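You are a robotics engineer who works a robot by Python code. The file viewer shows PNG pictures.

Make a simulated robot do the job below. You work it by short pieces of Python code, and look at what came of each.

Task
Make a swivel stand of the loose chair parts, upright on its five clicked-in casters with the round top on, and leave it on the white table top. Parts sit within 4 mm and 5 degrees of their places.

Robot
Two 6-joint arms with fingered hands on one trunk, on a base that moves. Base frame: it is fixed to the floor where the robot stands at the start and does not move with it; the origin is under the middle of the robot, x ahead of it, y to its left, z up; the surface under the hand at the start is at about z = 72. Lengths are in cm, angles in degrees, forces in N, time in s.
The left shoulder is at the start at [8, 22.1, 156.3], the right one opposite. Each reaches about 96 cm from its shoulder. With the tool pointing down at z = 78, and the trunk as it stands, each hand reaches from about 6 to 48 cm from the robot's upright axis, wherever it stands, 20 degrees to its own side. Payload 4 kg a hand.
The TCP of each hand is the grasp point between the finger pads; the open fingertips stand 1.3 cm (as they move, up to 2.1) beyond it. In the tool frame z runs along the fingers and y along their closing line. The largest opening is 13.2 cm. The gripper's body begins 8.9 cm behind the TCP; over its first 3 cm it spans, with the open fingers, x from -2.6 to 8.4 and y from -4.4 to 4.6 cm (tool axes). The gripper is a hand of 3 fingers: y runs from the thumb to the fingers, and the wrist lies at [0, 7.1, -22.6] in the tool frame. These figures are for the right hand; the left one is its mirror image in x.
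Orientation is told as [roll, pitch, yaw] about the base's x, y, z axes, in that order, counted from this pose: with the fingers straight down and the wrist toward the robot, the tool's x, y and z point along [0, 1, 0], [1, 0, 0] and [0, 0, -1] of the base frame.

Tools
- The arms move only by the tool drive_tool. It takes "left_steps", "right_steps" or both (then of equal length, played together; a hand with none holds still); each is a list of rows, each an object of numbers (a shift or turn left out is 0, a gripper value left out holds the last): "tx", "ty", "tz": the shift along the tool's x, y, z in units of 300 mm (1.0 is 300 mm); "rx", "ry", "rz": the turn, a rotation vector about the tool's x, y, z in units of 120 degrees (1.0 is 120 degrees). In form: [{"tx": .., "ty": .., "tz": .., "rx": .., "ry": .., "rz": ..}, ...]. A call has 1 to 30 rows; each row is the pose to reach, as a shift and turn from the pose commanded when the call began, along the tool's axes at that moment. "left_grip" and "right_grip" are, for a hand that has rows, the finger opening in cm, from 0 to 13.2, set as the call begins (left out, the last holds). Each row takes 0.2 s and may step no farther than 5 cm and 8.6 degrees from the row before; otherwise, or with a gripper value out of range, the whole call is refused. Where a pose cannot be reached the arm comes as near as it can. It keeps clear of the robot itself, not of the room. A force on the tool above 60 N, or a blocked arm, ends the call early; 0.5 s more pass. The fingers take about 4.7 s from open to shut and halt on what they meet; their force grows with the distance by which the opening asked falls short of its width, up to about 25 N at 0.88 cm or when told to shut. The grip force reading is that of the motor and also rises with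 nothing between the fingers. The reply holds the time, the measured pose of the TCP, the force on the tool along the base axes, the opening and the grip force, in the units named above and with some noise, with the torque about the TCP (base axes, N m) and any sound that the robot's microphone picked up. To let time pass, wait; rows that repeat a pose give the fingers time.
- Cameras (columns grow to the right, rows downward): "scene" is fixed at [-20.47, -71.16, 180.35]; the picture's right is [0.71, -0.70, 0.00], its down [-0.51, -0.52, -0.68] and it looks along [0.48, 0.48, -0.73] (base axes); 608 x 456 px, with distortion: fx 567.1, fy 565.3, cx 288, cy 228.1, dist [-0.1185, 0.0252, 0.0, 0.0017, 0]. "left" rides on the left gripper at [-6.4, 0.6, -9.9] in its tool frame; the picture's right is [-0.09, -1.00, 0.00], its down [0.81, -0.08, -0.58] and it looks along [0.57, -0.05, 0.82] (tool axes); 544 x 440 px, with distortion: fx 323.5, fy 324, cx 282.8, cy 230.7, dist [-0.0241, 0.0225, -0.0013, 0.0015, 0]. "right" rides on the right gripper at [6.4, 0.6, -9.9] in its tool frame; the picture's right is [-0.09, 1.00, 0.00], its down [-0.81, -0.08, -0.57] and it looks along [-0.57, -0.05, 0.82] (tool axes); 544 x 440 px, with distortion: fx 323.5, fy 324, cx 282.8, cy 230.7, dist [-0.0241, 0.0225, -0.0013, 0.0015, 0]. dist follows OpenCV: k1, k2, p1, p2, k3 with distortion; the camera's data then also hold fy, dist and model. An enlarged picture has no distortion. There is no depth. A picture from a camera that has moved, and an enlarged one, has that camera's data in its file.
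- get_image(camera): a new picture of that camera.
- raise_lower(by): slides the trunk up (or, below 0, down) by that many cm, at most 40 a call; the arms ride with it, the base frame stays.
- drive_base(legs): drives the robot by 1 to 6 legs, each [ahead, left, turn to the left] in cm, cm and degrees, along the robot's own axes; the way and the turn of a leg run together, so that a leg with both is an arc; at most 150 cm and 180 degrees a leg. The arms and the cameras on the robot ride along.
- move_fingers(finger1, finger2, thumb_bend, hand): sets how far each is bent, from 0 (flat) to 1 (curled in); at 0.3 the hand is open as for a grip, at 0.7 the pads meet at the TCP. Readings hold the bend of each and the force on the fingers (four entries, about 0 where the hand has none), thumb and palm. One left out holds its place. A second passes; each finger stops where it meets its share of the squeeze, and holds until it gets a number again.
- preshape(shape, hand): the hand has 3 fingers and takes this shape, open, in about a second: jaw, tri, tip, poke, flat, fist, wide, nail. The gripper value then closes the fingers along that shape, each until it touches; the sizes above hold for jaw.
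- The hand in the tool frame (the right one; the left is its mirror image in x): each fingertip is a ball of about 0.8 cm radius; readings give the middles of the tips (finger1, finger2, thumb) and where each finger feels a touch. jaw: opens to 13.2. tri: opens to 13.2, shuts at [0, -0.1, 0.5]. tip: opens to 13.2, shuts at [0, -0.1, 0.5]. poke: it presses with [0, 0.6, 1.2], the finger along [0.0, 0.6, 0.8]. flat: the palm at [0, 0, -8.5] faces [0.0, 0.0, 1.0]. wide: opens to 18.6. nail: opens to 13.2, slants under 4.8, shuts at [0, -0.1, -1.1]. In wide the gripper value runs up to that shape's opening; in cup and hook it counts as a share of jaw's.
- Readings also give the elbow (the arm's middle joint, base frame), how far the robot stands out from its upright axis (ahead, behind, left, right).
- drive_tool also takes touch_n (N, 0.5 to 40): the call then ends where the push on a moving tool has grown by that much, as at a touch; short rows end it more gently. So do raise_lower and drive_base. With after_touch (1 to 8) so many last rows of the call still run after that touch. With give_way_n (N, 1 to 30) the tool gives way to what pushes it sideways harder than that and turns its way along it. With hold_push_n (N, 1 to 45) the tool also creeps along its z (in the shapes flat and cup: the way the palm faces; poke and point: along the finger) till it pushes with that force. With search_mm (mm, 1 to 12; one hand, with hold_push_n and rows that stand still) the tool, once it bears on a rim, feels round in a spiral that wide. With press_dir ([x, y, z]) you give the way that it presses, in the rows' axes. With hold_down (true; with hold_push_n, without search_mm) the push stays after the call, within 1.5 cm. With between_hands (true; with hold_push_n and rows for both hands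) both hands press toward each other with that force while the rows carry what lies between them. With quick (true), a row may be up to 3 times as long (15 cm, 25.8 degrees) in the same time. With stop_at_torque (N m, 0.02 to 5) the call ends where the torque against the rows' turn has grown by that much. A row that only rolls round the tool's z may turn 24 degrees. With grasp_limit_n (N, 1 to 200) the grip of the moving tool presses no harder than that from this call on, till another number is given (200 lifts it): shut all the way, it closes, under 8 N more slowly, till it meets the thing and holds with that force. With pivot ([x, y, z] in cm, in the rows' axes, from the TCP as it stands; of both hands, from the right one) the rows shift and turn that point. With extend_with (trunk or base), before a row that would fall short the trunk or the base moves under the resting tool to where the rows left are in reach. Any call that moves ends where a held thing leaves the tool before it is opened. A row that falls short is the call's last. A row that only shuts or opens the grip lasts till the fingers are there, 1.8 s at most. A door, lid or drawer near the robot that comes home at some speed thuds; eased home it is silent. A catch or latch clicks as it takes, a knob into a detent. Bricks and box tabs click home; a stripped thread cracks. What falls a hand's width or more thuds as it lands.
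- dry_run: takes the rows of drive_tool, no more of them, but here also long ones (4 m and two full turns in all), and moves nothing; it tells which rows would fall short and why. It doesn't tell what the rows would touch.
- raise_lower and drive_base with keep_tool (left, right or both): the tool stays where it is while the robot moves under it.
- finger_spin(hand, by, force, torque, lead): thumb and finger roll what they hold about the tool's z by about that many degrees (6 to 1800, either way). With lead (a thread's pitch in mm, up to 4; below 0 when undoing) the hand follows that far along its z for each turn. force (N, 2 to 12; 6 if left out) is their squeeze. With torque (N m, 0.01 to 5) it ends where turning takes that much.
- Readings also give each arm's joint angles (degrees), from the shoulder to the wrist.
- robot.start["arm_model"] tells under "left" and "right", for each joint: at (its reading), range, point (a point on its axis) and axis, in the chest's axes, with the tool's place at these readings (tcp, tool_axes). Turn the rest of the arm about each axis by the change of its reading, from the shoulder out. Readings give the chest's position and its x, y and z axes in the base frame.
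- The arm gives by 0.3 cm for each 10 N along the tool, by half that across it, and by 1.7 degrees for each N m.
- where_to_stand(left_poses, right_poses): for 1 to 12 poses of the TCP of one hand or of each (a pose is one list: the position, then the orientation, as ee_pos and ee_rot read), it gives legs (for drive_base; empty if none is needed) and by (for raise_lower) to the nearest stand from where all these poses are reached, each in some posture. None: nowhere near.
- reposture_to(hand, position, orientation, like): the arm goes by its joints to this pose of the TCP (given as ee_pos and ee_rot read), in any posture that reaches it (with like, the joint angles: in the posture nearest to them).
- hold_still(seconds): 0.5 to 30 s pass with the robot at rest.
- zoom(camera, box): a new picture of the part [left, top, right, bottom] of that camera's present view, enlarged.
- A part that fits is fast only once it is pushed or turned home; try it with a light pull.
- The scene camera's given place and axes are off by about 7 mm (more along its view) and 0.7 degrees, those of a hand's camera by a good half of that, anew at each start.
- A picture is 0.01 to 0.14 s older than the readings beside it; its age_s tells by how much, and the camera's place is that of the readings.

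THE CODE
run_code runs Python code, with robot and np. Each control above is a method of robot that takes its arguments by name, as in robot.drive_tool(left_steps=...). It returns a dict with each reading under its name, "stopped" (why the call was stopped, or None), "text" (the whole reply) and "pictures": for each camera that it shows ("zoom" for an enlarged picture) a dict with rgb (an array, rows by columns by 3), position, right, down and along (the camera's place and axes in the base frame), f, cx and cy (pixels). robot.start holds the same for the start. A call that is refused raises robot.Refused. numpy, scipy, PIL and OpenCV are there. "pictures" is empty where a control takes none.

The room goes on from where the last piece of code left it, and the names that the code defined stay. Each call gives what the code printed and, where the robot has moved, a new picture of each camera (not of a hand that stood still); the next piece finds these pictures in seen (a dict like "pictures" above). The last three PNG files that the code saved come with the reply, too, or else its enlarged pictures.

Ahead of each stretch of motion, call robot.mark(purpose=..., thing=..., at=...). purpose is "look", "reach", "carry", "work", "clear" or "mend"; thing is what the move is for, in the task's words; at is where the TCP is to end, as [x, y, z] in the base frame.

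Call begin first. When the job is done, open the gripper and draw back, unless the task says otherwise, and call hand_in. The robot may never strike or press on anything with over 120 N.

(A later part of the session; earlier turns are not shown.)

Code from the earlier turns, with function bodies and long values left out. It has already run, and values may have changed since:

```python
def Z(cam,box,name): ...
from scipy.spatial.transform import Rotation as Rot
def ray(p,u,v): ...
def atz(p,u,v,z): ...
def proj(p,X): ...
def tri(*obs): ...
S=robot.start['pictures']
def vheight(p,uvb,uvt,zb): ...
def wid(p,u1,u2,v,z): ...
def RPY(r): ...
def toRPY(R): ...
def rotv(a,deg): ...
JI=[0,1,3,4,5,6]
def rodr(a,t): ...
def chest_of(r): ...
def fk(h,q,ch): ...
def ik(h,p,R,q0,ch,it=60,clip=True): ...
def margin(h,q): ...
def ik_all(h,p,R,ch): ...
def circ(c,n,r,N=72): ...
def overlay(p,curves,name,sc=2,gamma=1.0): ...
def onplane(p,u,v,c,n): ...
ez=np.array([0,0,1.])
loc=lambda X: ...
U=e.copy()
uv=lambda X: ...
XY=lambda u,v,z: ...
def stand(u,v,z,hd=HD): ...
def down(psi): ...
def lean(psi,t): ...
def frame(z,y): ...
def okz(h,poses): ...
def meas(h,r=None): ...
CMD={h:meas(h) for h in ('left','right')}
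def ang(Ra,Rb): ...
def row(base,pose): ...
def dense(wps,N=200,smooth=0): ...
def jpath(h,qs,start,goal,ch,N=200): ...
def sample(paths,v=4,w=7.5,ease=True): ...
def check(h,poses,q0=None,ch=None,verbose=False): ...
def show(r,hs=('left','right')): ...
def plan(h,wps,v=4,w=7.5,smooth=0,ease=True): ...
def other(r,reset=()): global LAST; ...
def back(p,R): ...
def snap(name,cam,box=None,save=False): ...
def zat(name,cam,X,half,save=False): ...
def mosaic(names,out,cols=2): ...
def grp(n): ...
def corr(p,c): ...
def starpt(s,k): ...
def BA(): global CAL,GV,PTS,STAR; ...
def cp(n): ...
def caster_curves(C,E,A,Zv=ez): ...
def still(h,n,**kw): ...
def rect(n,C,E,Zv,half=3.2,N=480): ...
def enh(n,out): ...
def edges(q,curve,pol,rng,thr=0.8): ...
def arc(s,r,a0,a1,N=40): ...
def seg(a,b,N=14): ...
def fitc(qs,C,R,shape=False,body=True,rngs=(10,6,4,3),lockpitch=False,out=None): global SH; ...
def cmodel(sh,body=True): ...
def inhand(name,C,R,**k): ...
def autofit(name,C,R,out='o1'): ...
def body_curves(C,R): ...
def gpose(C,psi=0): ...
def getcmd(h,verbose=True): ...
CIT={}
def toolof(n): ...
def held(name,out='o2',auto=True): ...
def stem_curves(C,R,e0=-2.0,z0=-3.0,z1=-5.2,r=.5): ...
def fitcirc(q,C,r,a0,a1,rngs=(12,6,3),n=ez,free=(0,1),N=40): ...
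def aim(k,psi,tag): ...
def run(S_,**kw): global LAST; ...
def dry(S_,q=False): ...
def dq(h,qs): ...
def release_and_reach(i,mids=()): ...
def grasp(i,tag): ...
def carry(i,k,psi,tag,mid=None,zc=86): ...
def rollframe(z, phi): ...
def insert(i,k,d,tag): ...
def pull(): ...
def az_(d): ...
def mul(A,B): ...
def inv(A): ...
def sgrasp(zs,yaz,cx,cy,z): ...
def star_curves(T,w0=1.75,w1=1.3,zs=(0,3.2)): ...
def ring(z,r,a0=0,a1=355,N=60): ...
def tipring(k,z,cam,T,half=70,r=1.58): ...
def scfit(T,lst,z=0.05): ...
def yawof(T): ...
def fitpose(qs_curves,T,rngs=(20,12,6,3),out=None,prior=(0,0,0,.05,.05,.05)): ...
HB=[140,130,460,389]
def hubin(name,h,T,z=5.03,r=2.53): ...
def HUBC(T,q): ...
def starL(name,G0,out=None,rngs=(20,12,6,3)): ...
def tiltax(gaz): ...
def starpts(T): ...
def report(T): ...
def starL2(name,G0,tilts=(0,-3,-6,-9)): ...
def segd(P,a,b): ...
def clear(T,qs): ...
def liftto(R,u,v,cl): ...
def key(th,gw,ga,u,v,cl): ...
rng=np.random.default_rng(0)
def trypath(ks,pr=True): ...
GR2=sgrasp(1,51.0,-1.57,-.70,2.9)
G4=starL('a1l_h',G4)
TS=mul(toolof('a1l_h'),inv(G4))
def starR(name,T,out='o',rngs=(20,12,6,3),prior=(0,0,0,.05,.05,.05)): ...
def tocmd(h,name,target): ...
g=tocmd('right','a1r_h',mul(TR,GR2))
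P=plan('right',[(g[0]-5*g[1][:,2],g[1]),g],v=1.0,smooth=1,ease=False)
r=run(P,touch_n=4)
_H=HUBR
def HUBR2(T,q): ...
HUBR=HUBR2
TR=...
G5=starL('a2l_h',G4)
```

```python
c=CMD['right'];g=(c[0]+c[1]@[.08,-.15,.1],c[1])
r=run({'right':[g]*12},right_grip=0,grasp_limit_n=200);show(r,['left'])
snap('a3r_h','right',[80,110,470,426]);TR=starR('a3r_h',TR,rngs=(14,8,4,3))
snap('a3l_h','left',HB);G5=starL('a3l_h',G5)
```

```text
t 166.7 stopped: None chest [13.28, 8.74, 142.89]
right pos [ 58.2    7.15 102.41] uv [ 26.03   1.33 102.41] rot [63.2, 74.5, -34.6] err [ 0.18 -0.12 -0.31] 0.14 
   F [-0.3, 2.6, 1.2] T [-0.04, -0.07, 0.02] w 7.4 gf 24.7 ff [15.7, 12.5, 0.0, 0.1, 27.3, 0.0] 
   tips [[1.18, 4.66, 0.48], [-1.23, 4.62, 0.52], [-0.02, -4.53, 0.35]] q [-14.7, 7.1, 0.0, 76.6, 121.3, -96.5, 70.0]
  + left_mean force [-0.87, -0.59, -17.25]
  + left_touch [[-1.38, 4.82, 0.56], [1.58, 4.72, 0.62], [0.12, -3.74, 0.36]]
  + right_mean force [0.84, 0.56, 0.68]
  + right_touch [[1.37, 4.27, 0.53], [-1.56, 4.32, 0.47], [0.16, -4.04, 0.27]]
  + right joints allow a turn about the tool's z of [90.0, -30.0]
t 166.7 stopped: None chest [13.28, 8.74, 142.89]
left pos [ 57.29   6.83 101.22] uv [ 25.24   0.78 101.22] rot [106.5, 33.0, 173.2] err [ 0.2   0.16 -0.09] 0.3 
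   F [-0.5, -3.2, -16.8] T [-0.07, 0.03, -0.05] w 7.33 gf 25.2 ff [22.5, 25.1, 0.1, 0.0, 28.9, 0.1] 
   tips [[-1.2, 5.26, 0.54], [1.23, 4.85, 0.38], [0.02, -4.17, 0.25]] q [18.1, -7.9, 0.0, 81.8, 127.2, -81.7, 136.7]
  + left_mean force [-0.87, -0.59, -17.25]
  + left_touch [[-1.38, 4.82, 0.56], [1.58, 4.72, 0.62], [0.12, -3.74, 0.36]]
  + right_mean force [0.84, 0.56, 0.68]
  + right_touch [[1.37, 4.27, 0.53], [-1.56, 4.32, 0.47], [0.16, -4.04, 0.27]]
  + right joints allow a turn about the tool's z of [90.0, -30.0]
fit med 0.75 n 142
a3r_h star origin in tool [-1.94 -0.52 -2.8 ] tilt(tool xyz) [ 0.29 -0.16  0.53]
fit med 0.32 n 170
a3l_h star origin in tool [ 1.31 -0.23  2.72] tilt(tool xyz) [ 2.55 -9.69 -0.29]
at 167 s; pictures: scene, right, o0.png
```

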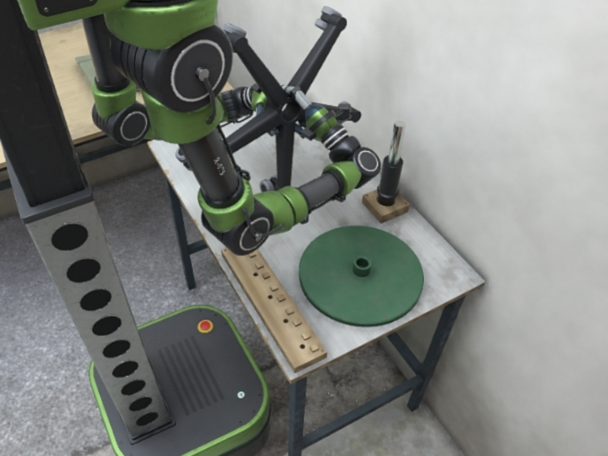

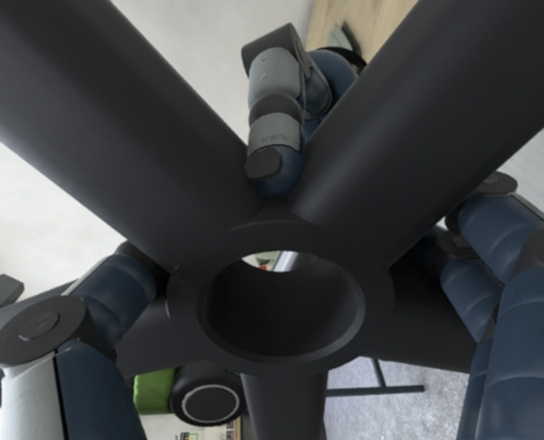

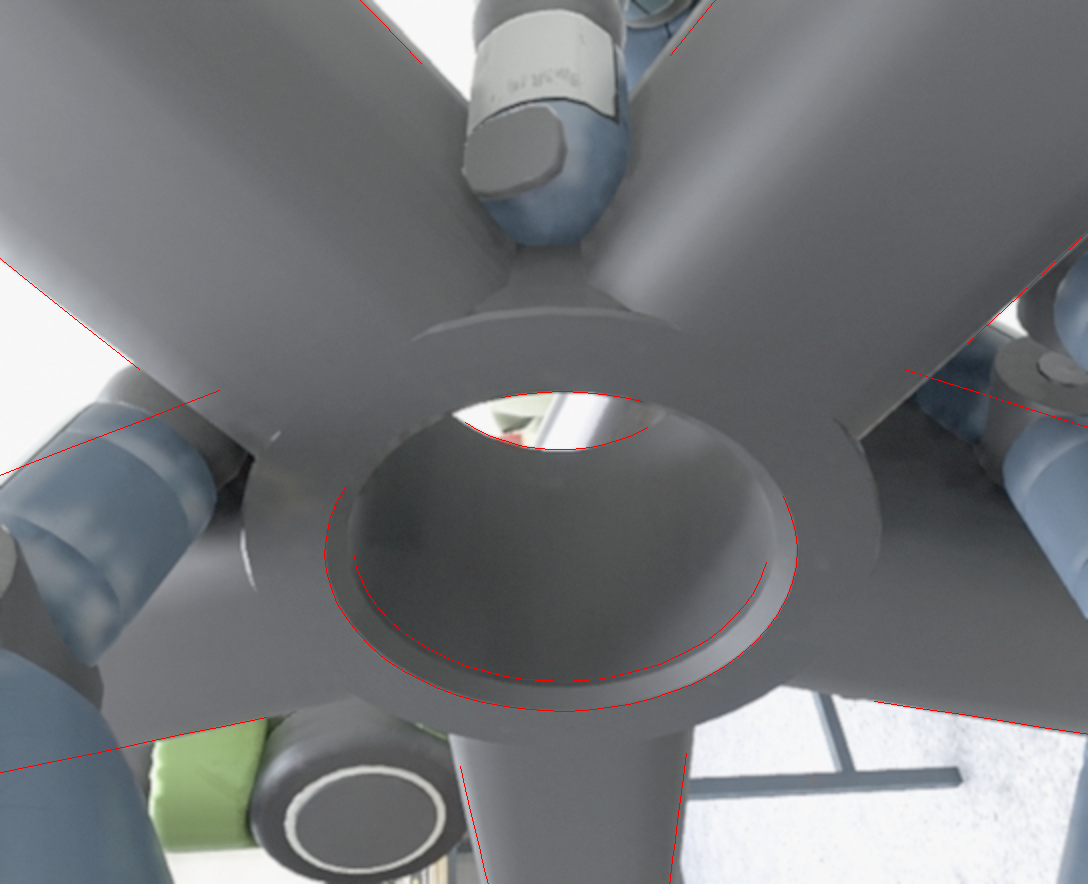

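```python
TS=mul(toolof('a3l_h'),inv(G5));c=CMD['left'];back_=(c[0]+11*TS[1][:,2],c[1])
robot.mark(purpose='clear',thing='star base',at=list(back_[0]))
r=run({'left':[c]*7},left_grip=11.5);show(r,['right'])
snap('a4r_h','right',[80,110,470,426]);TR=starR('a4r_h',mul(toolof('a4r_h'),mul(inv(toolof('a3r_h')),TR)),rngs=(30,14,8,4,3))
```

```text
t 170.0 stopped: None chest [13.28, 8.74, 142.89]
left pos [ 57.24   6.79 101.2 ] uv [ 25.21   0.72 101.2 ] rot [106.6, 33.4, 173.3] err [ 0.15  0.12 -0.11] 0.22 
   F [2.0, -0.7, 0.7] T [0.02, -0.15, 0.03] w 11.39 gf 1.1 ff [0.0, 3.1, 0.1, 0.1, 0.8, 0.0] 
   tips [[-1.17, 6.37, 0.64], [1.21, 6.43, 0.55], [0.06, -6.51, 0.31]] q [18.2, -7.8, 0.0, 81.7, 127.3, -81.9, 136.3]
  + left_mean force [1.78, -1.08, -4.1]
  + left_touch [None, [1.68, 6.21, 0.56], [0.82, -6.38, 0.64]]
  + right_mean force [-1.87, 1.34, -4.56]
  + right_touch [[1.34, 4.68, 0.34], [-1.57, 4.58, 0.53], [0.19, -3.65, 0.3]]
  + left joints allow a turn about the tool's z of [50.0, -30.0]
t 170.0 stopped: None chest [13.28, 8.74, 142.89]
right pos [ 58.11   7.25 102.24] uv [ 25.92   1.4  102.24] rot [62.8, 74.6, -35.0] err [ 0.09 -0.02 -0.48] 0.18 
   F [-1.9, 1.5, -7.2] T [-0.06, -0.03, -0.05] w 7.29 gf 25.2 ff [22.3, 16.9, 0.1, 0.0, 22.1, 0.1] 
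   tips [[1.19, 5.07, 0.55], [-1.24, 4.81, 0.48], [0.01, -4.1, 0.18]] q [-14.7, 6.9, 0.0, 76.4, 121.3, -96.5, 69.7]
  + left_mean force [1.78, -1.08, -4.1]
  + left_touch [None, [1.68, 6.21, 0.56], [0.82, -6.38, 0.64]]
  + right_mean force [-1.87, 1.34, -4.56]
  + right_touch [[1.34, 4.68, 0.34], [-1.57, 4.58, 0.53], [0.19, -3.65, 0.3]]
  + left joints allow a turn about the tool's z of [50.0, -30.0]
fit med 0.73 n 143
a4r_h star origin in tool [-2.02 -0.12 -2.82] tilt(tool xyz) [0.09 0.8  0.45]
at 170 s; pictures: scene, left, o0.png
```

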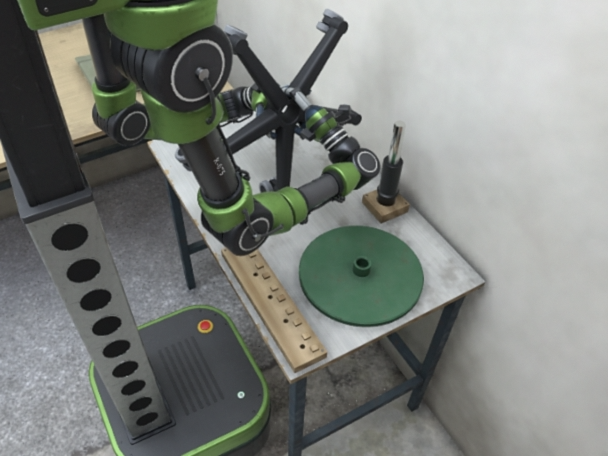

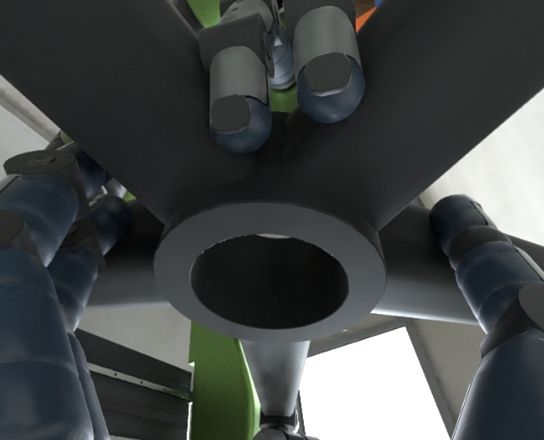

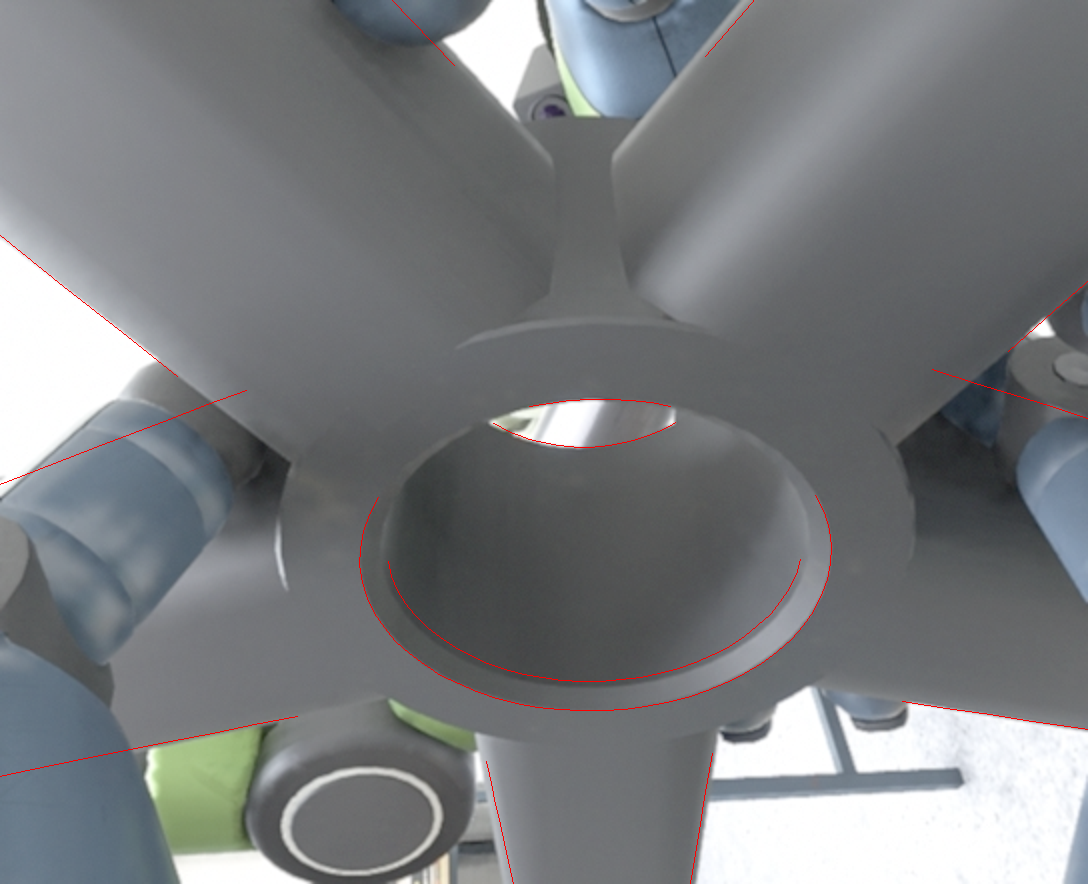

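```python
LAST=robot.hold_still(seconds=0.5);show(LAST)
snap('a4s','scene',[160,90,340,225],True);
```

```text
t 170.5 stopped: None chest [13.28, 8.74, 142.89]
left pos [ 57.24   6.79 101.2 ] uv [ 25.21   0.72 101.2 ] rot [106.6, 33.4, 173.3] err [ 0.15  0.12 -0.11] 0.22 
   F [2.5, -1.3, 0.5] T [-0.04, -0.17, 0.04] w 11.43 gf 1.3 ff [0.0, 3.2, 0.1, 0.1, 0.7, 0.1] 
   tips [[-1.15, 6.5, 0.6], [1.21, 6.43, 0.55], [0.06, -6.51, 0.31]] q [18.2, -7.8, 0.0, 81.7, 127.3, -81.9, 136.3]
right pos [ 58.12   7.24 102.25] uv [ 25.93   1.4  102.25] rot [62.9, 74.5, -35.0] err [ 0.1  -0.03 -0.47] 0.26 
   F [-1.5, 1.2, -7.3] T [-0.09, -0.02, -0.02] w 7.29 gf 25.1 ff [22.5, 16.9, 0.1, 0.0, 21.9, 0.0] 
   tips [[1.19, 5.07, 0.55], [-1.24, 4.81, 0.48], [0.01, -4.1, 0.18]] q [-14.7, 6.9, 0.0, 76.4, 121.3, -96.5, 69.7]
  + left_mean force [2.35, -1.29, -0.36]
  + left_touch [None, [1.73, 6.27, 0.61], [0.8, -6.31, 0.64]]
  + right_mean force [-2.16, 1.12, -6.93]
  + right_touch [[1.39, 4.66, 0.37], [-1.61, 4.59, 0.56], [0.18, -3.59, 0.33]]
at 171 s; pictures: scene, a4s.png
```

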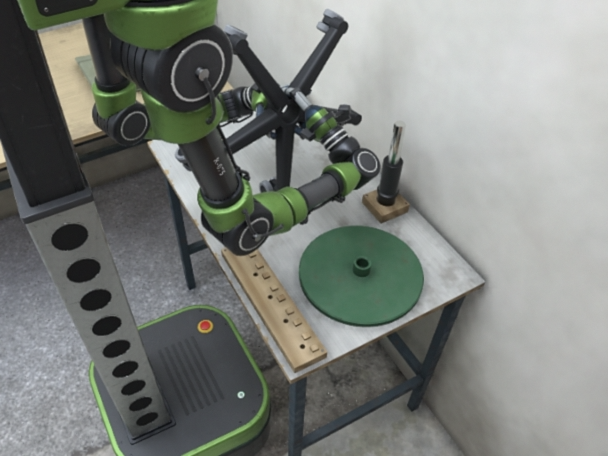

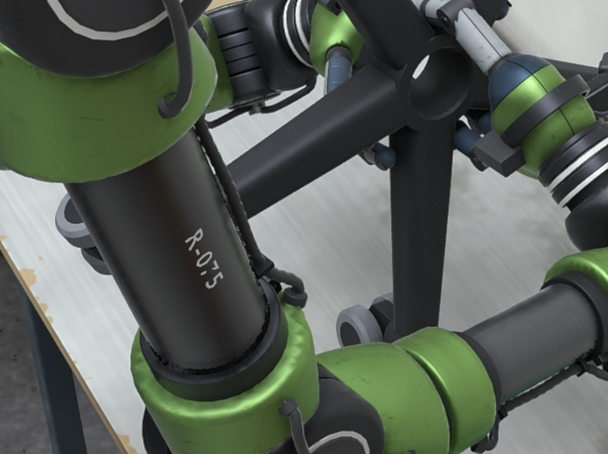

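```python
Gi=inv((inv(G5)[0]+[-.4,.3,0],inv(G5)[1]));snap('a5l_h','left',HB);G6=starL('a5l_h',Gi,rngs=(30,20,12,6,3));TS=mul(toolof('a5l_h'),inv(G6));report(TS);report(TR)
for z in (6.5,):
    X=onplane(cp('a4s'),348,335,TS[0]+z*TS[1][:,2],TS[1][:,2]);print(uv(X),TS[1].T@(X-TS[0]))
snap('a5s','scene',[245,150,325,210]);overlay(cp('a5s'),[TS[0]+(22.48*az_(72)+ring(z,1.58))@TS[1].T for z in (0,3.4)],'o1',gamma=.7)
```

```text
fit med 0.41 n 168
a5l_h star origin in tool [0.84 0.19 2.69] tilt(tool xyz) [ 1.37 -9.42 -1.49]
tip heights [20.3  6.5 25.6 51.2 47.9] axis [-0.11  0.99 -0.12] at [ 24.55  -1.6  102.3 ]
tip heights [19.9  6.5 25.8 51.2 47.6] axis [-0.11  0.99 -0.12] at [ 24.38  -1.74 102.22]
[18.3   1.51 78.68] [ 4.25 23.37  6.5 ]
at 171 s; pictures: o1.png
```

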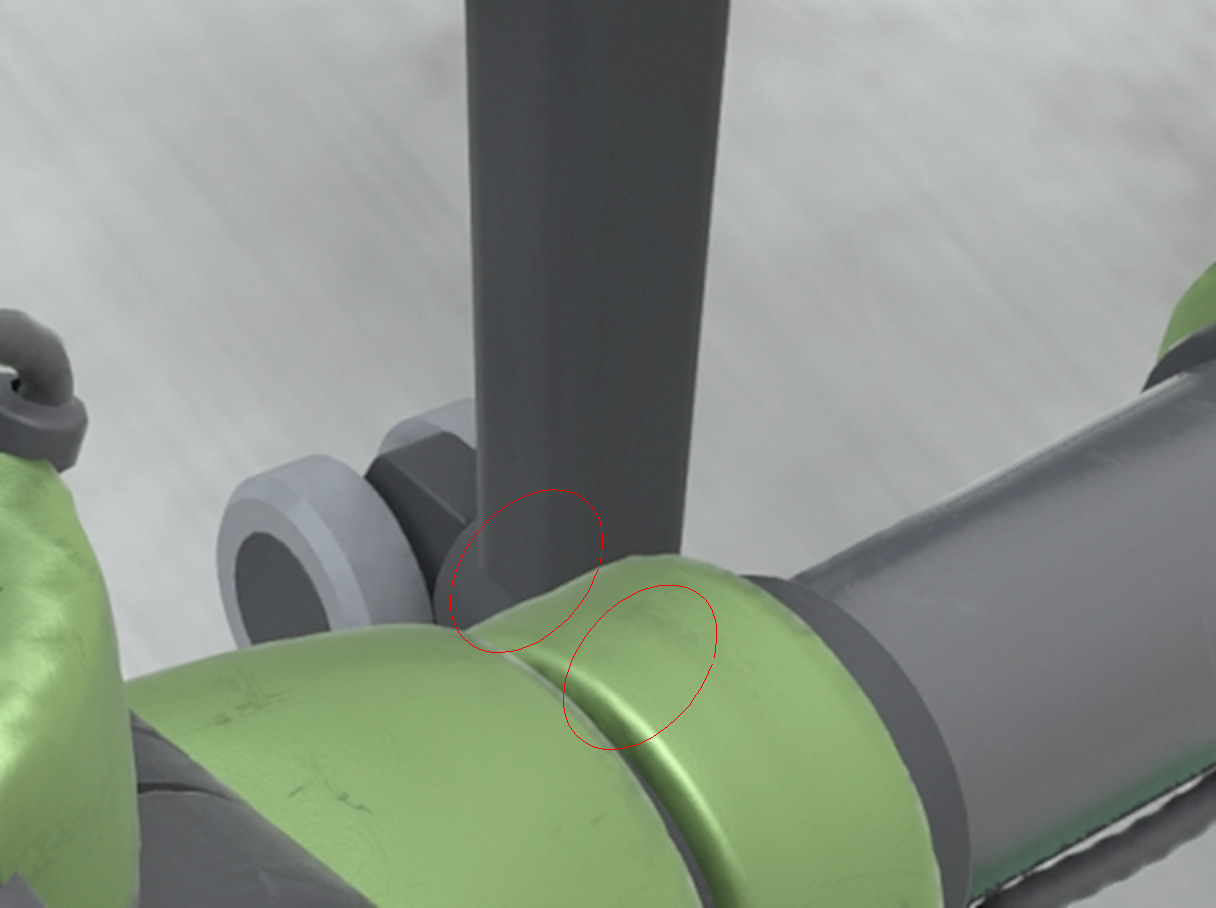

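```python
c=CMD['left'];side=c[1]@[-.55,.3,0];a1=(c[0]+side+.3*TS[1][:,2],c[1]);back_=(c[0]+side+8*TS[1][:,2],c[1])
P=[(c[0]+.6*side,c[1]),a1]+sample({'left':dense([a1,back_])},2)['left'];check('left',P);assert dry({'left':P})
r=run({'left':P},left_grip=12.5);show(r,['right'])
relR=mul(inv(toolof('a4r_h')),TR)
snap('a6r_h','right',[80,110,470,426]);TR=starR('a6r_h',mul(toolof('a6r_h'),relR),rngs=(20,14,8,4,3),out=None);relR=mul(inv(toolof('a6r_h')),TR)
```

```text
left rows 8 margin 22 err 0.01 maxstep 3 end q [ 31.  -3.   0.  74. 123. -93. 141.]
every row is in reach
t 173.3 stopped: None chest [13.3, 8.76, 142.89]
left pos [58.44 14.6  99.84] uv [24.22  8.56 99.84] rot [106.6, 33.1, 173.1] err [0.01 0.25 0.06] 0.26 
   F [-0.7, 0.8, -0.2] T [0.0, -0.02, -0.01] w 12.58 gf 0.1 ff [0.0, 0.0, 0.1, 0.0, 0.0, 0.0] 
   tips [[-1.2, 7.09, 0.49], [1.18, 7.03, 0.56], [0.02, -7.2, 0.49]] q [31.8, -3.4, 0.0, 74.7, 122.9, -93.8, 141.8]
  + right_touch [[1.37, 4.88, 0.42], [-1.58, 4.63, 0.53], [0.26, -3.63, 0.38]]
  + left joints allow a turn about the tool's z of [30.0, -30.0]
t 173.3 stopped: None chest [13.3, 8.76, 142.89]
right pos [ 58.15   7.24 102.2 ] uv [ 25.96   1.41 102.2 ] rot [63.6, 74.2, -34.3] err [ 0.13 -0.03 -0.52] 0.44 
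   F [0.1, -0.5, -10.9] T [-0.07, -0.28, -0.04] w 7.32 gf 25.3 ff [23.1, 19.8, 0.0, 0.0, 20.8, 0.0] 
   tips [[1.19, 5.07, 0.55], [-1.24, 4.81, 0.48], [0.01, -4.1, 0.18]] q [-14.7, 7.1, 0.0, 76.1, 121.2, -96.8, 69.3]
  + right_touch [[1.37, 4.88, 0.42], [-1.58, 4.63, 0.53], [0.26, -3.63, 0.38]]
  + left joints allow a turn about the tool's z of [30.0, -30.0]
fit med 0.81 n 145
a6r_h star origin in tool [-2.03 -0.06 -2.82] tilt(tool xyz) [0.23 0.56 0.26]
at 173 s; pictures: scene, left, 388_zoom.png
```

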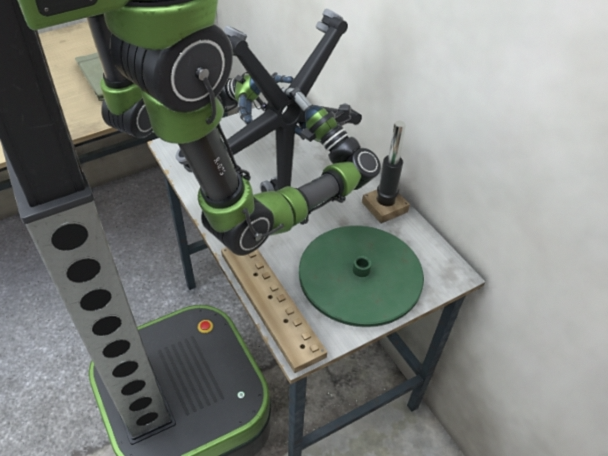

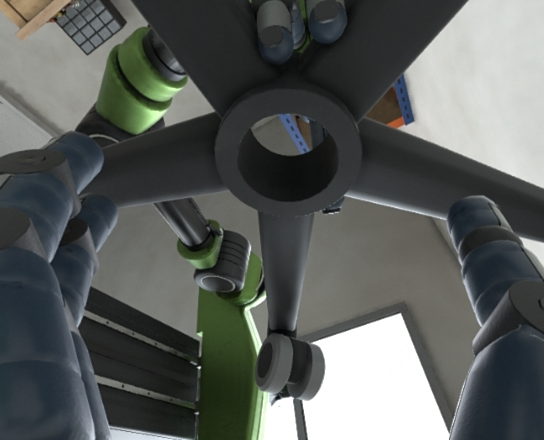

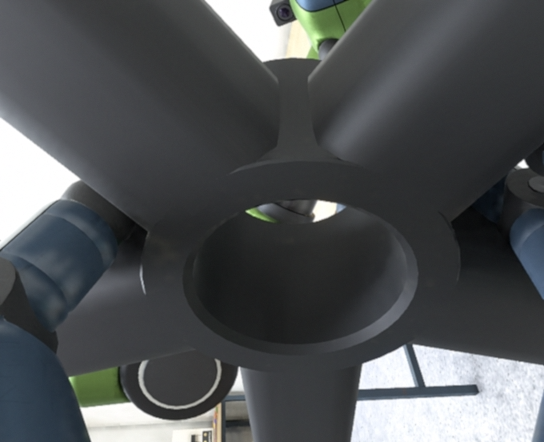

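```python
ch=chest_of(LAST);ql0=np.array(LAST['left_joint angles']);GRn=inv((relR[0]+[.25,0,0],relR[1]))
for z in (74,78,82):print('wood table corner',z,uv(atz(corr(S['scene'],CAL['scene']),226,95,z)),uv(atz(corr(S['left'],CAL['left']),256,263,z)))
res=[]
for it in range(30000):
    q=np.array([rng.uniform(58,85),rng.uniform(0,35),0,rng.uniform(55,100),rng.uniform(20,150),rng.uniform(-110,-60),rng.uniform(100,165)])
    p,R,pts,_=fk('left',q,ch);cam=p+R@CIT['left'][0];M=R@CIT['left'][1];u_=uv(p)
    if u_[1]<53 or p[2]<92 or uv(pts[4])[1]>78:continue
    ds=[M.T@(XY(26.5,15,z)-cam) for z in (80,106)];px=np.array([d_[:2]/d_[2]*323+[283,231] for d_ in ds])
    if min(d_[2] for d_ in ds)<0:continue
    bad=np.maximum(0,np.abs(px-[283,215])-[150,190]).sum()
    res.append((bad+np.abs(q-ql0).sum()*.2,q.round(0),u_.round(0),uv(cam).round(0),px.round(0).tolist()))
for x in sorted(res,key=lambda a:a[0])[:5]:print(x)
```

```text
wood table corner 74 [30.4  51.76 74.  ] [32.15 50.27 74.  ]
wood table corner 78 [28.18 46.23 78.  ] [31.01 45.78 78.  ]
wood table corner 82 [25.97 40.7  82.  ] [29.87 41.3  82.  ]
(np.float64(24.156618781032762), array([ 85.,  21.,   0.,  80.,  86., -93., 143.]), array([ 16.,  54., 104.]), array([  9.,  64., 104.]), [[149.0, 134.0], [222.0, 281.0]])
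(np.float64(24.299680544805756), array([ 79.,  26.,   0.,  80.,  92., -94., 133.]), array([ 21.,  55., 109.]), array([ 15.,  66., 111.]), [[138.0, 178.0], [234.0, 299.0]])
(np.float64(24.533778666199623), array([ 71.,  33.,   0.,  72.,  87., -96., 135.]), array([ 27.,  54., 109.]), array([ 23.,  65., 111.]), [[148.0, 158.0], [233.0, 291.0]])
(np.float64(24.5838237819374), array([  76.,   34.,    0.,   75.,  101., -102.,  131.]), array([ 23.,  54., 115.]), array([ 20.,  65., 118.]), [[141.0, 154.0], [250.0, 249.0]])
(np.float64(24.82625395864447), array([ 79.,  30.,   0.,  79.,  95., -97., 134.]), array([ 21.,  56., 112.]), array([ 16.,  66., 114.]), [[143.0, 168.0], [240.0, 277.0]])
at 173 s; pictures: none, as the robot has not moved
```

```python
qpark=np.array([80,24,0,76,76,-95,146.]);gp=fk('left',qpark,ch);cam=gp[0]+gp[1]@CIT['left'][0];M=gp[1]@CIT['left'][1]
print(uv(gp[0]),uv(gp[2][4]),uv(gp[2][2]),uv(cam),[((lambda d_:d_[:2]/d_[2]*323+[283,231])(M.T@(XY(26.5,15,z)-cam))).round(0) for z in (80,106)])
qmid=ql0+(qpark-ql0)*np.array([.45,.35,0,.4,.25,.4,.4])
PL=sample({'left':jpath('left',[ql0,qmid,qpark],CMD['left'],gp[:2],ch)},4,7.5);check('left',PL['left']);dry(PL)
SP,rr=starpts(TS);hp=np.array([[0,8,1.3],[0,-8,1.3],[-8.4,0,-10],[0,0,-12]])
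print([round(min((np.linalg.norm(SP-x,axis=1)-rr).min() for x in p+hp@R.T),1) for p,R in PL['left']][:8],min((p+hp@R.T)[:,2].min() for p,R in PL['left']))
Tc=mul(CMD['right'],inv(GRn));print(np.degrees(Rot.from_matrix(Tc[1]@key(97,96.5,30,0,0,0)[1].T).as_rotvec()))
def tryR(ks):
    keys=[Tc]+[key(*a_) for a_ in ks];path=[mul(T,GRn) for T in dense(keys,smooth=1.5)];P=sample({'right':path},2,3.5)['right']
    q=np.array(LAST['right_joint angles']);mins={};mm=99
    for i,x in enumerate(P):
        q,er=ik('right',*x,q,ch);T=mul(x,inv(GRn));cl=clear(T,{'right':q,'left':qpark});SP,rr=starpts(T)
        cl['board']=round((segd(SP,XY(5.5,-12,72),XY(5.5,-42,72))-rr-4).min(),1);dd=SP-XY(28.45,-30.2,0);cl['disc']=round((np.hypot(np.maximum(0,np.hypot(dd[:,0],dd[:,1])-15),SP[:,2]-74)-rr).min(),1)
        mins={k:min(v,mins.get(k,99)) for k,v in cl.items()};mm=min(mm,margin('right',q))
        if i%4==0 or i==len(P)-1:print(q[JI].round(0),round(er,2),'g',x[1].T@-ez,cl)
    print(len(P),mins,round(mm),uv(T[0]),[uv(p)[:2].round(0) for p in SP[1::4]]);return keys,path,P
keys,path,P=tryR([(110,92,34,25,1.5,3.8),(125,86,37,25.4,6,3.8),(142,82,38,25.8,10.5,3.8),(160,80,37,26.3,13.8,3.2),(180,78,35,26.6,15,1.5)])
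```

```text
[ 17.35  53.82 100.83] [ -0.19  64.74 112.33] [ -6.47  30.98 110.16] [ 11.73  64.03 102.17] [array([189., 141.]), array([232., 299.])]
left rows 14 margin 20 err 0.00 maxstep 5 end q [ 80.  24.   0.  76.  76. -95. 146.]
every row is in reach
[np.float64(7.2), np.float64(9.6), np.float64(12.2), np.float64(14.3), np.float64(17.1), np.float64(20.5), np.float64(24.1), np.float64(27.9)] 90.93427883095637
[0.8  1.74 0.15]
[-15.   7.  77. 121. -95.  71.] 0.0 g [-0.23  0.96  0.14] {'table': 3.6, 'wall': 6.7, 'col': 10.7, 'chest': 17.3, 'right': 14.5, 'left': 15.5, 'board': np.float64(13.8), 'disc': np.float64(12.3)}
[-18.   4.  86. 111. -82.  80.] 0.0 g [-0.13  0.94  0.32] {'table': 3.7, 'wall': 6.7, 'col': 9.2, 'chest': 20.0, 'right': 14.5, 'left': 14.7, 'board': np.float64(12.1), 'disc': np.float64(12.1)}
[-23.   3.  92. 100. -67.  89.] 0.0 g [-0.02  0.87  0.48] {'table': 3.6, 'wall': 6.7, 'col': 7.9, 'chest': 25.4, 'right': 14.5, 'left': 13.9, 'board': np.float64(10.4), 'disc': np.float64(13.6)}
[-29.   3.  95.  84. -55. 103.] 0.0 g [0.05 0.76 0.64] {'table': 3.6, 'wall': 4.7, 'col': 7.4, 'chest': 32.0, 'right': 14.5, 'left': 11.1, 'board': np.float64(9.2), 'disc': np.float64(14.5)}
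[-35.   7.  93.  63. -48. 120.] 0.0 g [0.08 0.61 0.79] {'table': 3.7, 'wall': 3.3, 'col': 7.8, 'chest': 35.4, 'right': 14.5, 'left': 10.8, 'board': np.float64(8.5), 'disc': np.float64(14.5)}
[-41.  12.  86.  44. -48. 134.] 0.0 g [0.06 0.41 0.91] {'table': 3.2, 'wall': 2.7, 'col': 7.3, 'chest': 40.3, 'right': 14.5, 'left': 13.6, 'board': np.float64(7.5), 'disc': np.float64(12.7)}
[-45.  19.  74.  29. -50. 144.] 0.0 g [0.04 0.18 0.98] {'table': 2.3, 'wall': 2.4, 'col': 6.4, 'chest': 46.5, 'right': 14.5, 'left': 17.6, 'board': np.float64(6.0), 'disc': np.float64(10.5)}
[-48.  26.  58.  20. -49. 149.] 0.0 g [ 0.01 -0.    1.  ] {'table': 1.5, 'wall': 2.3, 'col': 5.9, 'chest': 51.8, 'right': 14.5, 'left': 22.1, 'board': np.float64(5.0), 'disc': np.float64(9.0)}
29 {'table': 1.5, 'wall': 2.3, 'col': 5.9, 'chest': 17.3, 'right': 14.4, 'left': 10.6, 'board': np.float64(5.0), 'disc': np.float64(9.0)} 20 [26.6 15.  84. ] [array([38., -4.]), array([12., -2.]), array([ 6., 24.]), array([29., 37.]), array([49., 20.])]
at 173 s; pictures: scene
```

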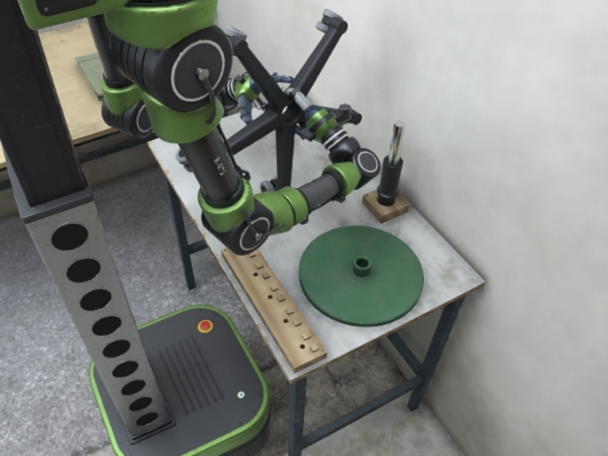

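```python
robot.mark(purpose='clear',thing='star base',at=list(gp[0]))
r=run(PL);assert not r['stopped'];print(r['right_force'],r['right_wrist_torque'])
keys=[Tc]+[key(*a_) for a_ in [(110,92,34,25,1.5,3.8),(125,86,37,25.2,6,3.8),(142,82,38,25.5,10.5,3.5),(160,80,37,25.8,13.8,2.2),(180,78,35,26,15,0.3)]]
path=[mul(T,GRn) for T in dense(keys,smooth=1.5)]
robot.mark(purpose='carry',thing='star base',at=list(path[-1][0]-1.8*ez))
Pa=sample({'right':path[:151]},2,3.5);assert dry(Pa);r=run(Pa)
RB=[80,110,470,426]
snap('a7r_h','right',RB);TR=starR('a7r_h',mul(toolof('a7r_h'),(relR[0]+[0,-.3,0],relR[1])),rngs=(30,20,14,8,4,3));relR=mul(inv(toolof('a7r_h')),TR)
def wheels(T): return np.array([uv(T[0]+T[1]@(22.5*az_(72*k)+6.5*ez))-[0,0,74.5] for k in range(5)]).round(1).tolist()
print(wheels(TR))
```

```text
t 176.5 stopped: None chest [13.21, 8.93, 142.9]
left pos [ 64.1   60.12 100.67] uv [ 17.19  53.89 100.67] rot [48.9, 19.9, -172.7] err [-0.13  0.11 -0.16] 0.33 
   F [-1.0, 0.3, -0.1] T [0.01, 0.0, 0.02] w 12.58 gf 0.0 ff [0.0, 0.0, 0.1, 0.0, 0.0, 0.0] 
   tips [[-1.2, 7.09, 0.49], [1.18, 7.03, 0.56], [0.02, -7.2, 0.49]] q [80.4, 24.0, 0.0, 76.0, 76.0, -95.6, 145.9]
  + right_touch [[1.41, 4.84, 0.4], [-1.65, 4.67, 0.51], [0.12, -3.65, 0.31]]
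  + left joints allow a turn about the tool's z of [40.0, -20.0]
[-0.3, -0.2, -11.0] [-0.05, -0.22, 0.0]
every row is in reach
t 181.3 stopped: None chest [13.28, 9.09, 142.88]
right pos [63.24 18.96 88.46] uv [27.64 14.07 88.46] rot [-3.3, 22.6, -123.8] err [ 0.13  0.24 -0.77] 0.5 
   F [-0.8, -0.5, -10.2] T [-0.15, -0.24, 0.0] w 7.32 gf 25.2 ff [19.7, 19.2, 0.0, 0.1, 24.3, 0.1] 
   tips [[1.27, 5.24, 0.5], [-1.27, 4.9, 0.46], [0.0, -4.0, 0.35]] q [-42.3, 12.1, 0.0, 83.8, 42.4, -46.1, 134.3]
  + right_touch [[1.38, 4.79, 0.4], [-1.65, 4.71, 0.51], [0.13, -3.62, 0.27]]
  + right joints allow a turn about the tool's z of [20.0, -320.0]
fit med 1.17 n 149
a7r_h star origin in tool [-2.26 -0.07 -2.61] tilt(tool xyz) [0.71 5.39 1.62]
[[38.5, -2.2, 5.4], [12.4, 0.6, 2.1], [5.7, 24.8, 10.6], [27.7, 36.8, 19.0], [47.9, 20.1, 15.8]]
at 181 s; pictures: scene, right, left, o0.png
```

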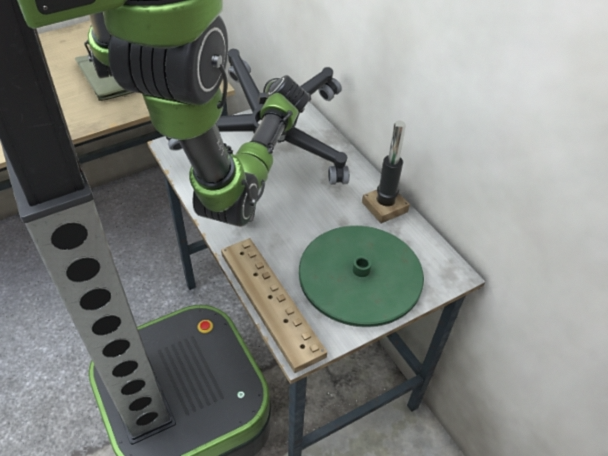

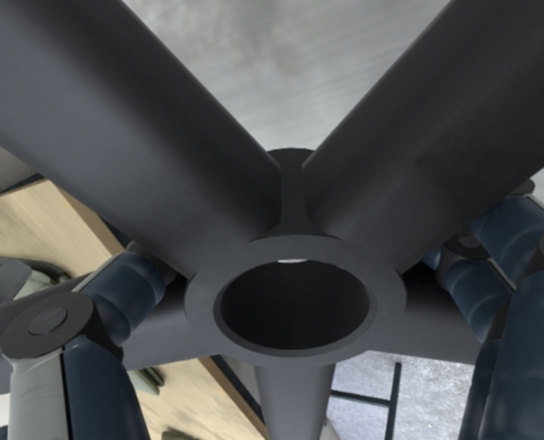

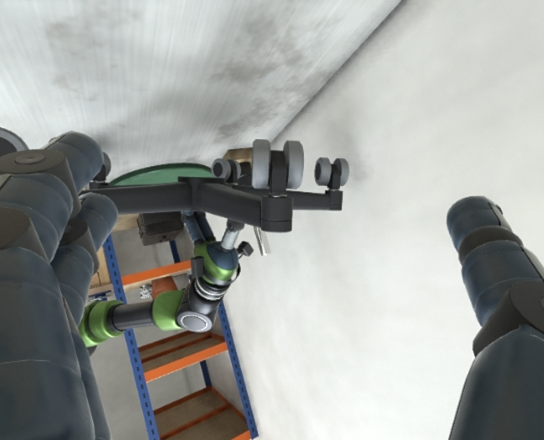

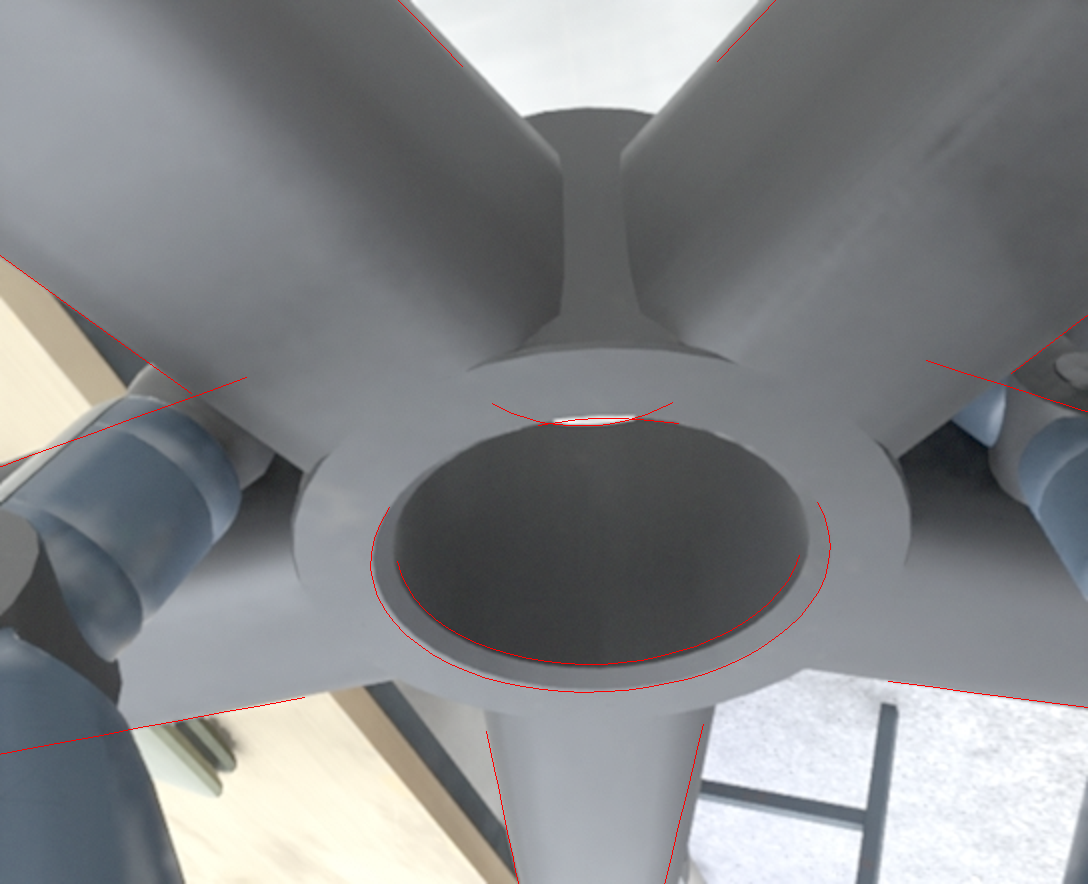

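```python
GRn=inv((relR[0]+[.25,0,0],relR[1]));err=toolof('a7r_h')[0]-CMD['right'][0]
Rf=key(180,78,35,0,0,0)[1];Tf=(XY(26,15,82.4),Rf);g=mul(Tf,GRn);g=(g[0]-err,g[1])
P=plan('right',[g],v=1.5,w=3);check('right',P['right']+[(g[0]-2.5*ez,g[1])]);assert dry({'right':P['right']+[(g[0]-2.5*ez,g[1])]})
print([min(w[2] for w in wheels(mul((x[0]+err,x[1]),inv(GRn)))) for x in P['right']])
r=run(P)
snap('a8r_h','right',RB);TR=starR('a8r_h',mul(toolof('a8r_h'),relR),rngs=(30,20,14,8,4,3),out=None);relR=mul(inv(toolof('a8r_h')),TR);print(wheels(TR),uv(TR[0]))
snap('a8l','left',[90,60,380,295],True);
```

```text
right rows 11 margin 27 err 0.00 maxstep 7 end q [-46.  29.   0.  48.  29. -46. 141.]
every row is in reach
[2.2, 2.0, 1.9, 1.8, 1.7, 1.6, 1.5, 1.5, 1.4, 1.4]
t 183.8 stopped: None chest [13.3, 9.12, 142.88]
right pos [63.18 19.13 79.76] uv [27.54 14.22 79.76] rot [-4.8, -0.9, -124.3] err [ 0.07  0.01 -0.58] 0.65 
   F [-0.7, 0.1, -10.8] T [-0.17, -0.23, 0.0] w 7.32 gf 24.6 ff [18.9, 18.3, 0.0, 0.1, 27.1, 0.0] 
   tips [[1.16, 5.02, 0.51], [-1.16, 4.66, 0.61], [0.0, -4.15, 0.36]] q [-46.7, 27.0, 0.0, 54.8, 25.7, -49.5, 145.1]
  + right_touch [[1.36, 4.75, 0.45], [-1.59, 4.37, 0.61], [0.06, -3.77, 0.29]]
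  + right joints allow a turn about the tool's z of [10.0, -50.0]
fit med 1.05 n 145
a8r_h star origin in tool [-2.45 -0.3  -2.41] tilt(tool xyz) [-0.65  5.97  1.45]
[[37.2, -4.4, 2.1], [10.8, -2.3, 1.8], [4.7, 23.4, 0.8], [27.3, 37.2, 0.5], [47.4, 20.0, 1.3]] [25.43 15.   82.28]
at 184 s; pictures: scene, right, a8l.png
```

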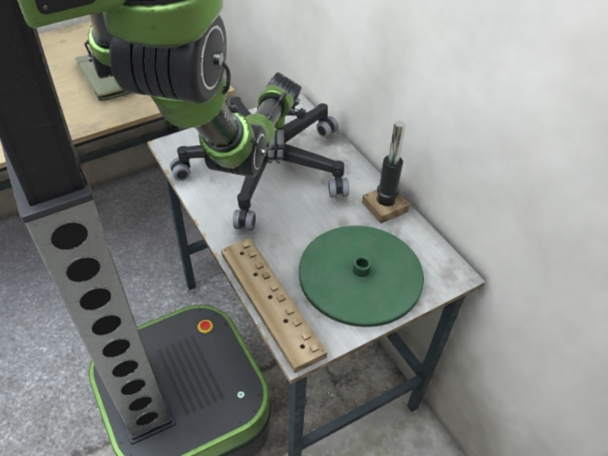

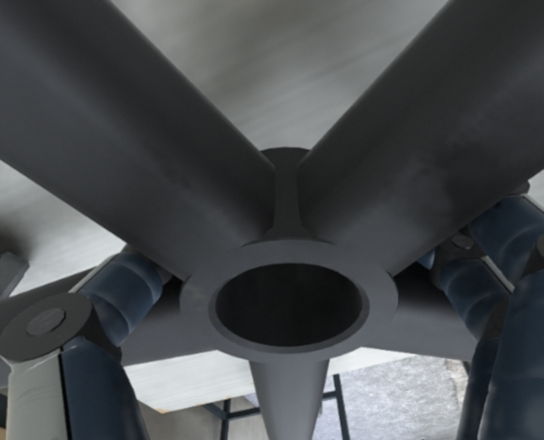

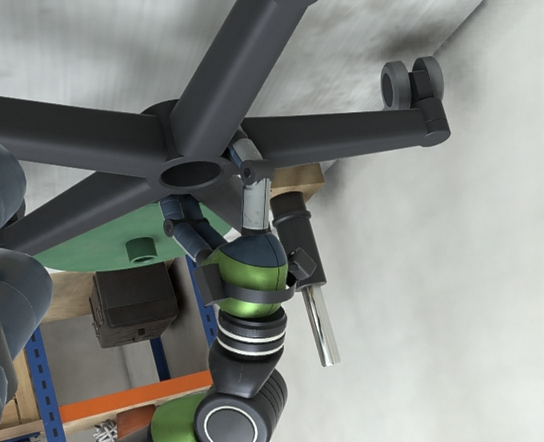

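```python
c=CMD['right'];P=[(c[0]+.6*U*min(1,z/.5)-z*ez,c[1]) for z in np.linspace(.25,2.0,8)]
r=run({'right':P},touch_n=15)
snap('a9r_h','right',RB);TR=starR('a9r_h',mul(toolof('a9r_h'),relR),rngs=(30,20,14,8,4,3),out=None);relR=mul(inv(toolof('a9r_h')),TR);print(wheels(TR),uv(TR[0]))
```

```text
t 185.9 stopped: None chest [13.1, 8.95, 143.01]
right pos [63.83 19.04 78.19] uv [28.19 14.31 78.19] rot [-5.0, -0.5, -124.0] err [ 0.14  0.08 -0.15] 0.48 
   F [-0.8, -0.1, 2.4] T [0.13, -0.19, 0.16] w 7.32 gf 24.9 ff [18.2, 19.0, 0.0, 0.1, 26.0, 0.1] 
   tips [[1.16, 5.02, 0.51], [-1.16, 4.66, 0.61], [0.04, -4.27, 0.43]] q [-46.0, 29.3, 0.0, 48.0, 28.7, -45.8, 140.9]
  + right_touch [[1.39, 4.57, 0.38], [-1.58, 4.39, 0.54], [0.15, -3.83, 0.29]]
  + right joints allow a turn about the tool's z of [20.0, -40.0]
fit med 1.10 n 149
a9r_h star origin in tool [-2.26 -0.29 -2.64] tilt(tool xyz) [0.9  4.92 1.56]
[[38.0, -4.0, -0.0], [11.7, -1.9, -0.0], [5.6, 23.9, 0.2], [28.2, 37.6, 0.4], [48.2, 20.4, 0.2]] [26.33 15.15 81.14]
at 186 s; pictures: scene, right, 403_zoom.png
```

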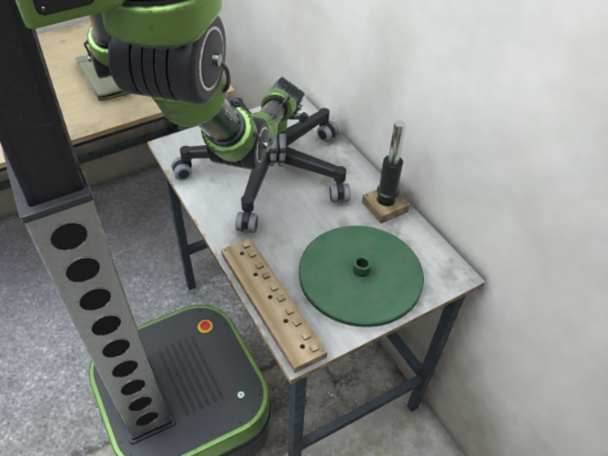

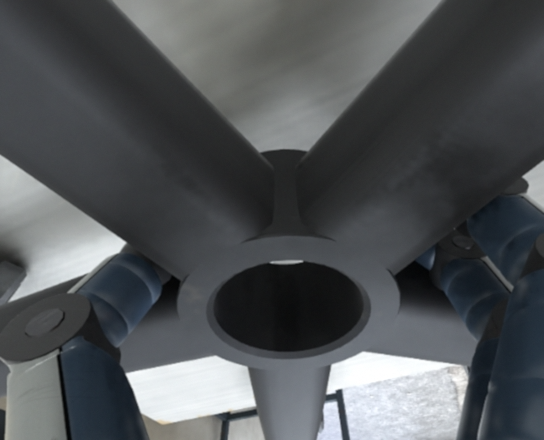

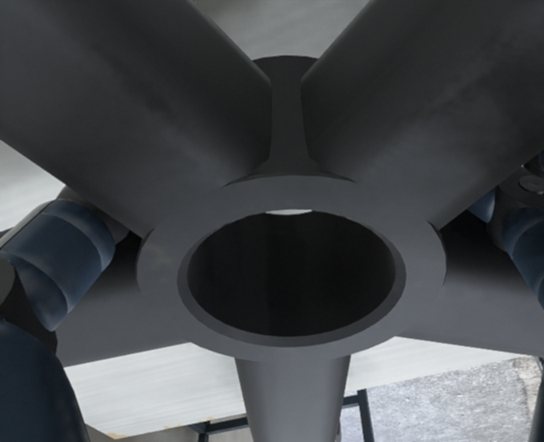

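```python
snap('a9s_w','scene',[380,360,508,456],True)
c=CMD['right'];sx=c[1][:,0]*[1,1,0]
robot.mark(purpose='clear',thing='star base',at=list(c[0]+8*ez))
r=run({'right':[(c[0]+f*sx-.1*ez,c[1]) for f in (0,0,0,.1,.2,.3,.3)]},right_grip=11.5)
q=corr(S['scene'],CAL['scene']);print([uv(atz(q,*p,0)) for p in [(425,400),(470,455)]])
print('room corner',[uv(tri((cp('A_r_star'),121,v1),(cp('C_r_star'),163,v2))[0]) for v1,v2 in ((330,340),(400,400))])
```

```text
t 187.7 stopped: None chest [13.13, 8.97, 142.99]
right pos [64.01 18.79 78.02] uv [28.43 14.12 78.02] rot [-5.3, -0.9, -124.3] err [ 0.07 -0.   -0.22] 0.29 
   F [-0.4, 0.5, -1.3] T [0.0, -0.03, 0.04] w 11.33 gf 0.0 ff [0.0, 0.0, 0.1, 0.1, 0.0, 0.0] 
   tips [[1.22, 6.73, 0.46], [-1.16, 6.71, 0.52], [0.0, -6.72, 0.42]] q [-45.7, 30.0, 0.0, 46.7, 28.8, -45.7, 140.8]
  + right joints allow a turn about the tool's z of [20.0, -40.0]
[array([ 55.31, -43.37,   0.  ]), array([ 56.21, -66.26,  -0.  ])]
room corner [array([44.28, 54.39, 72.73]), array([47.94, 76.89, 76.9 ])]
at 188 s; pictures: scene, right, a9s_w.png
```

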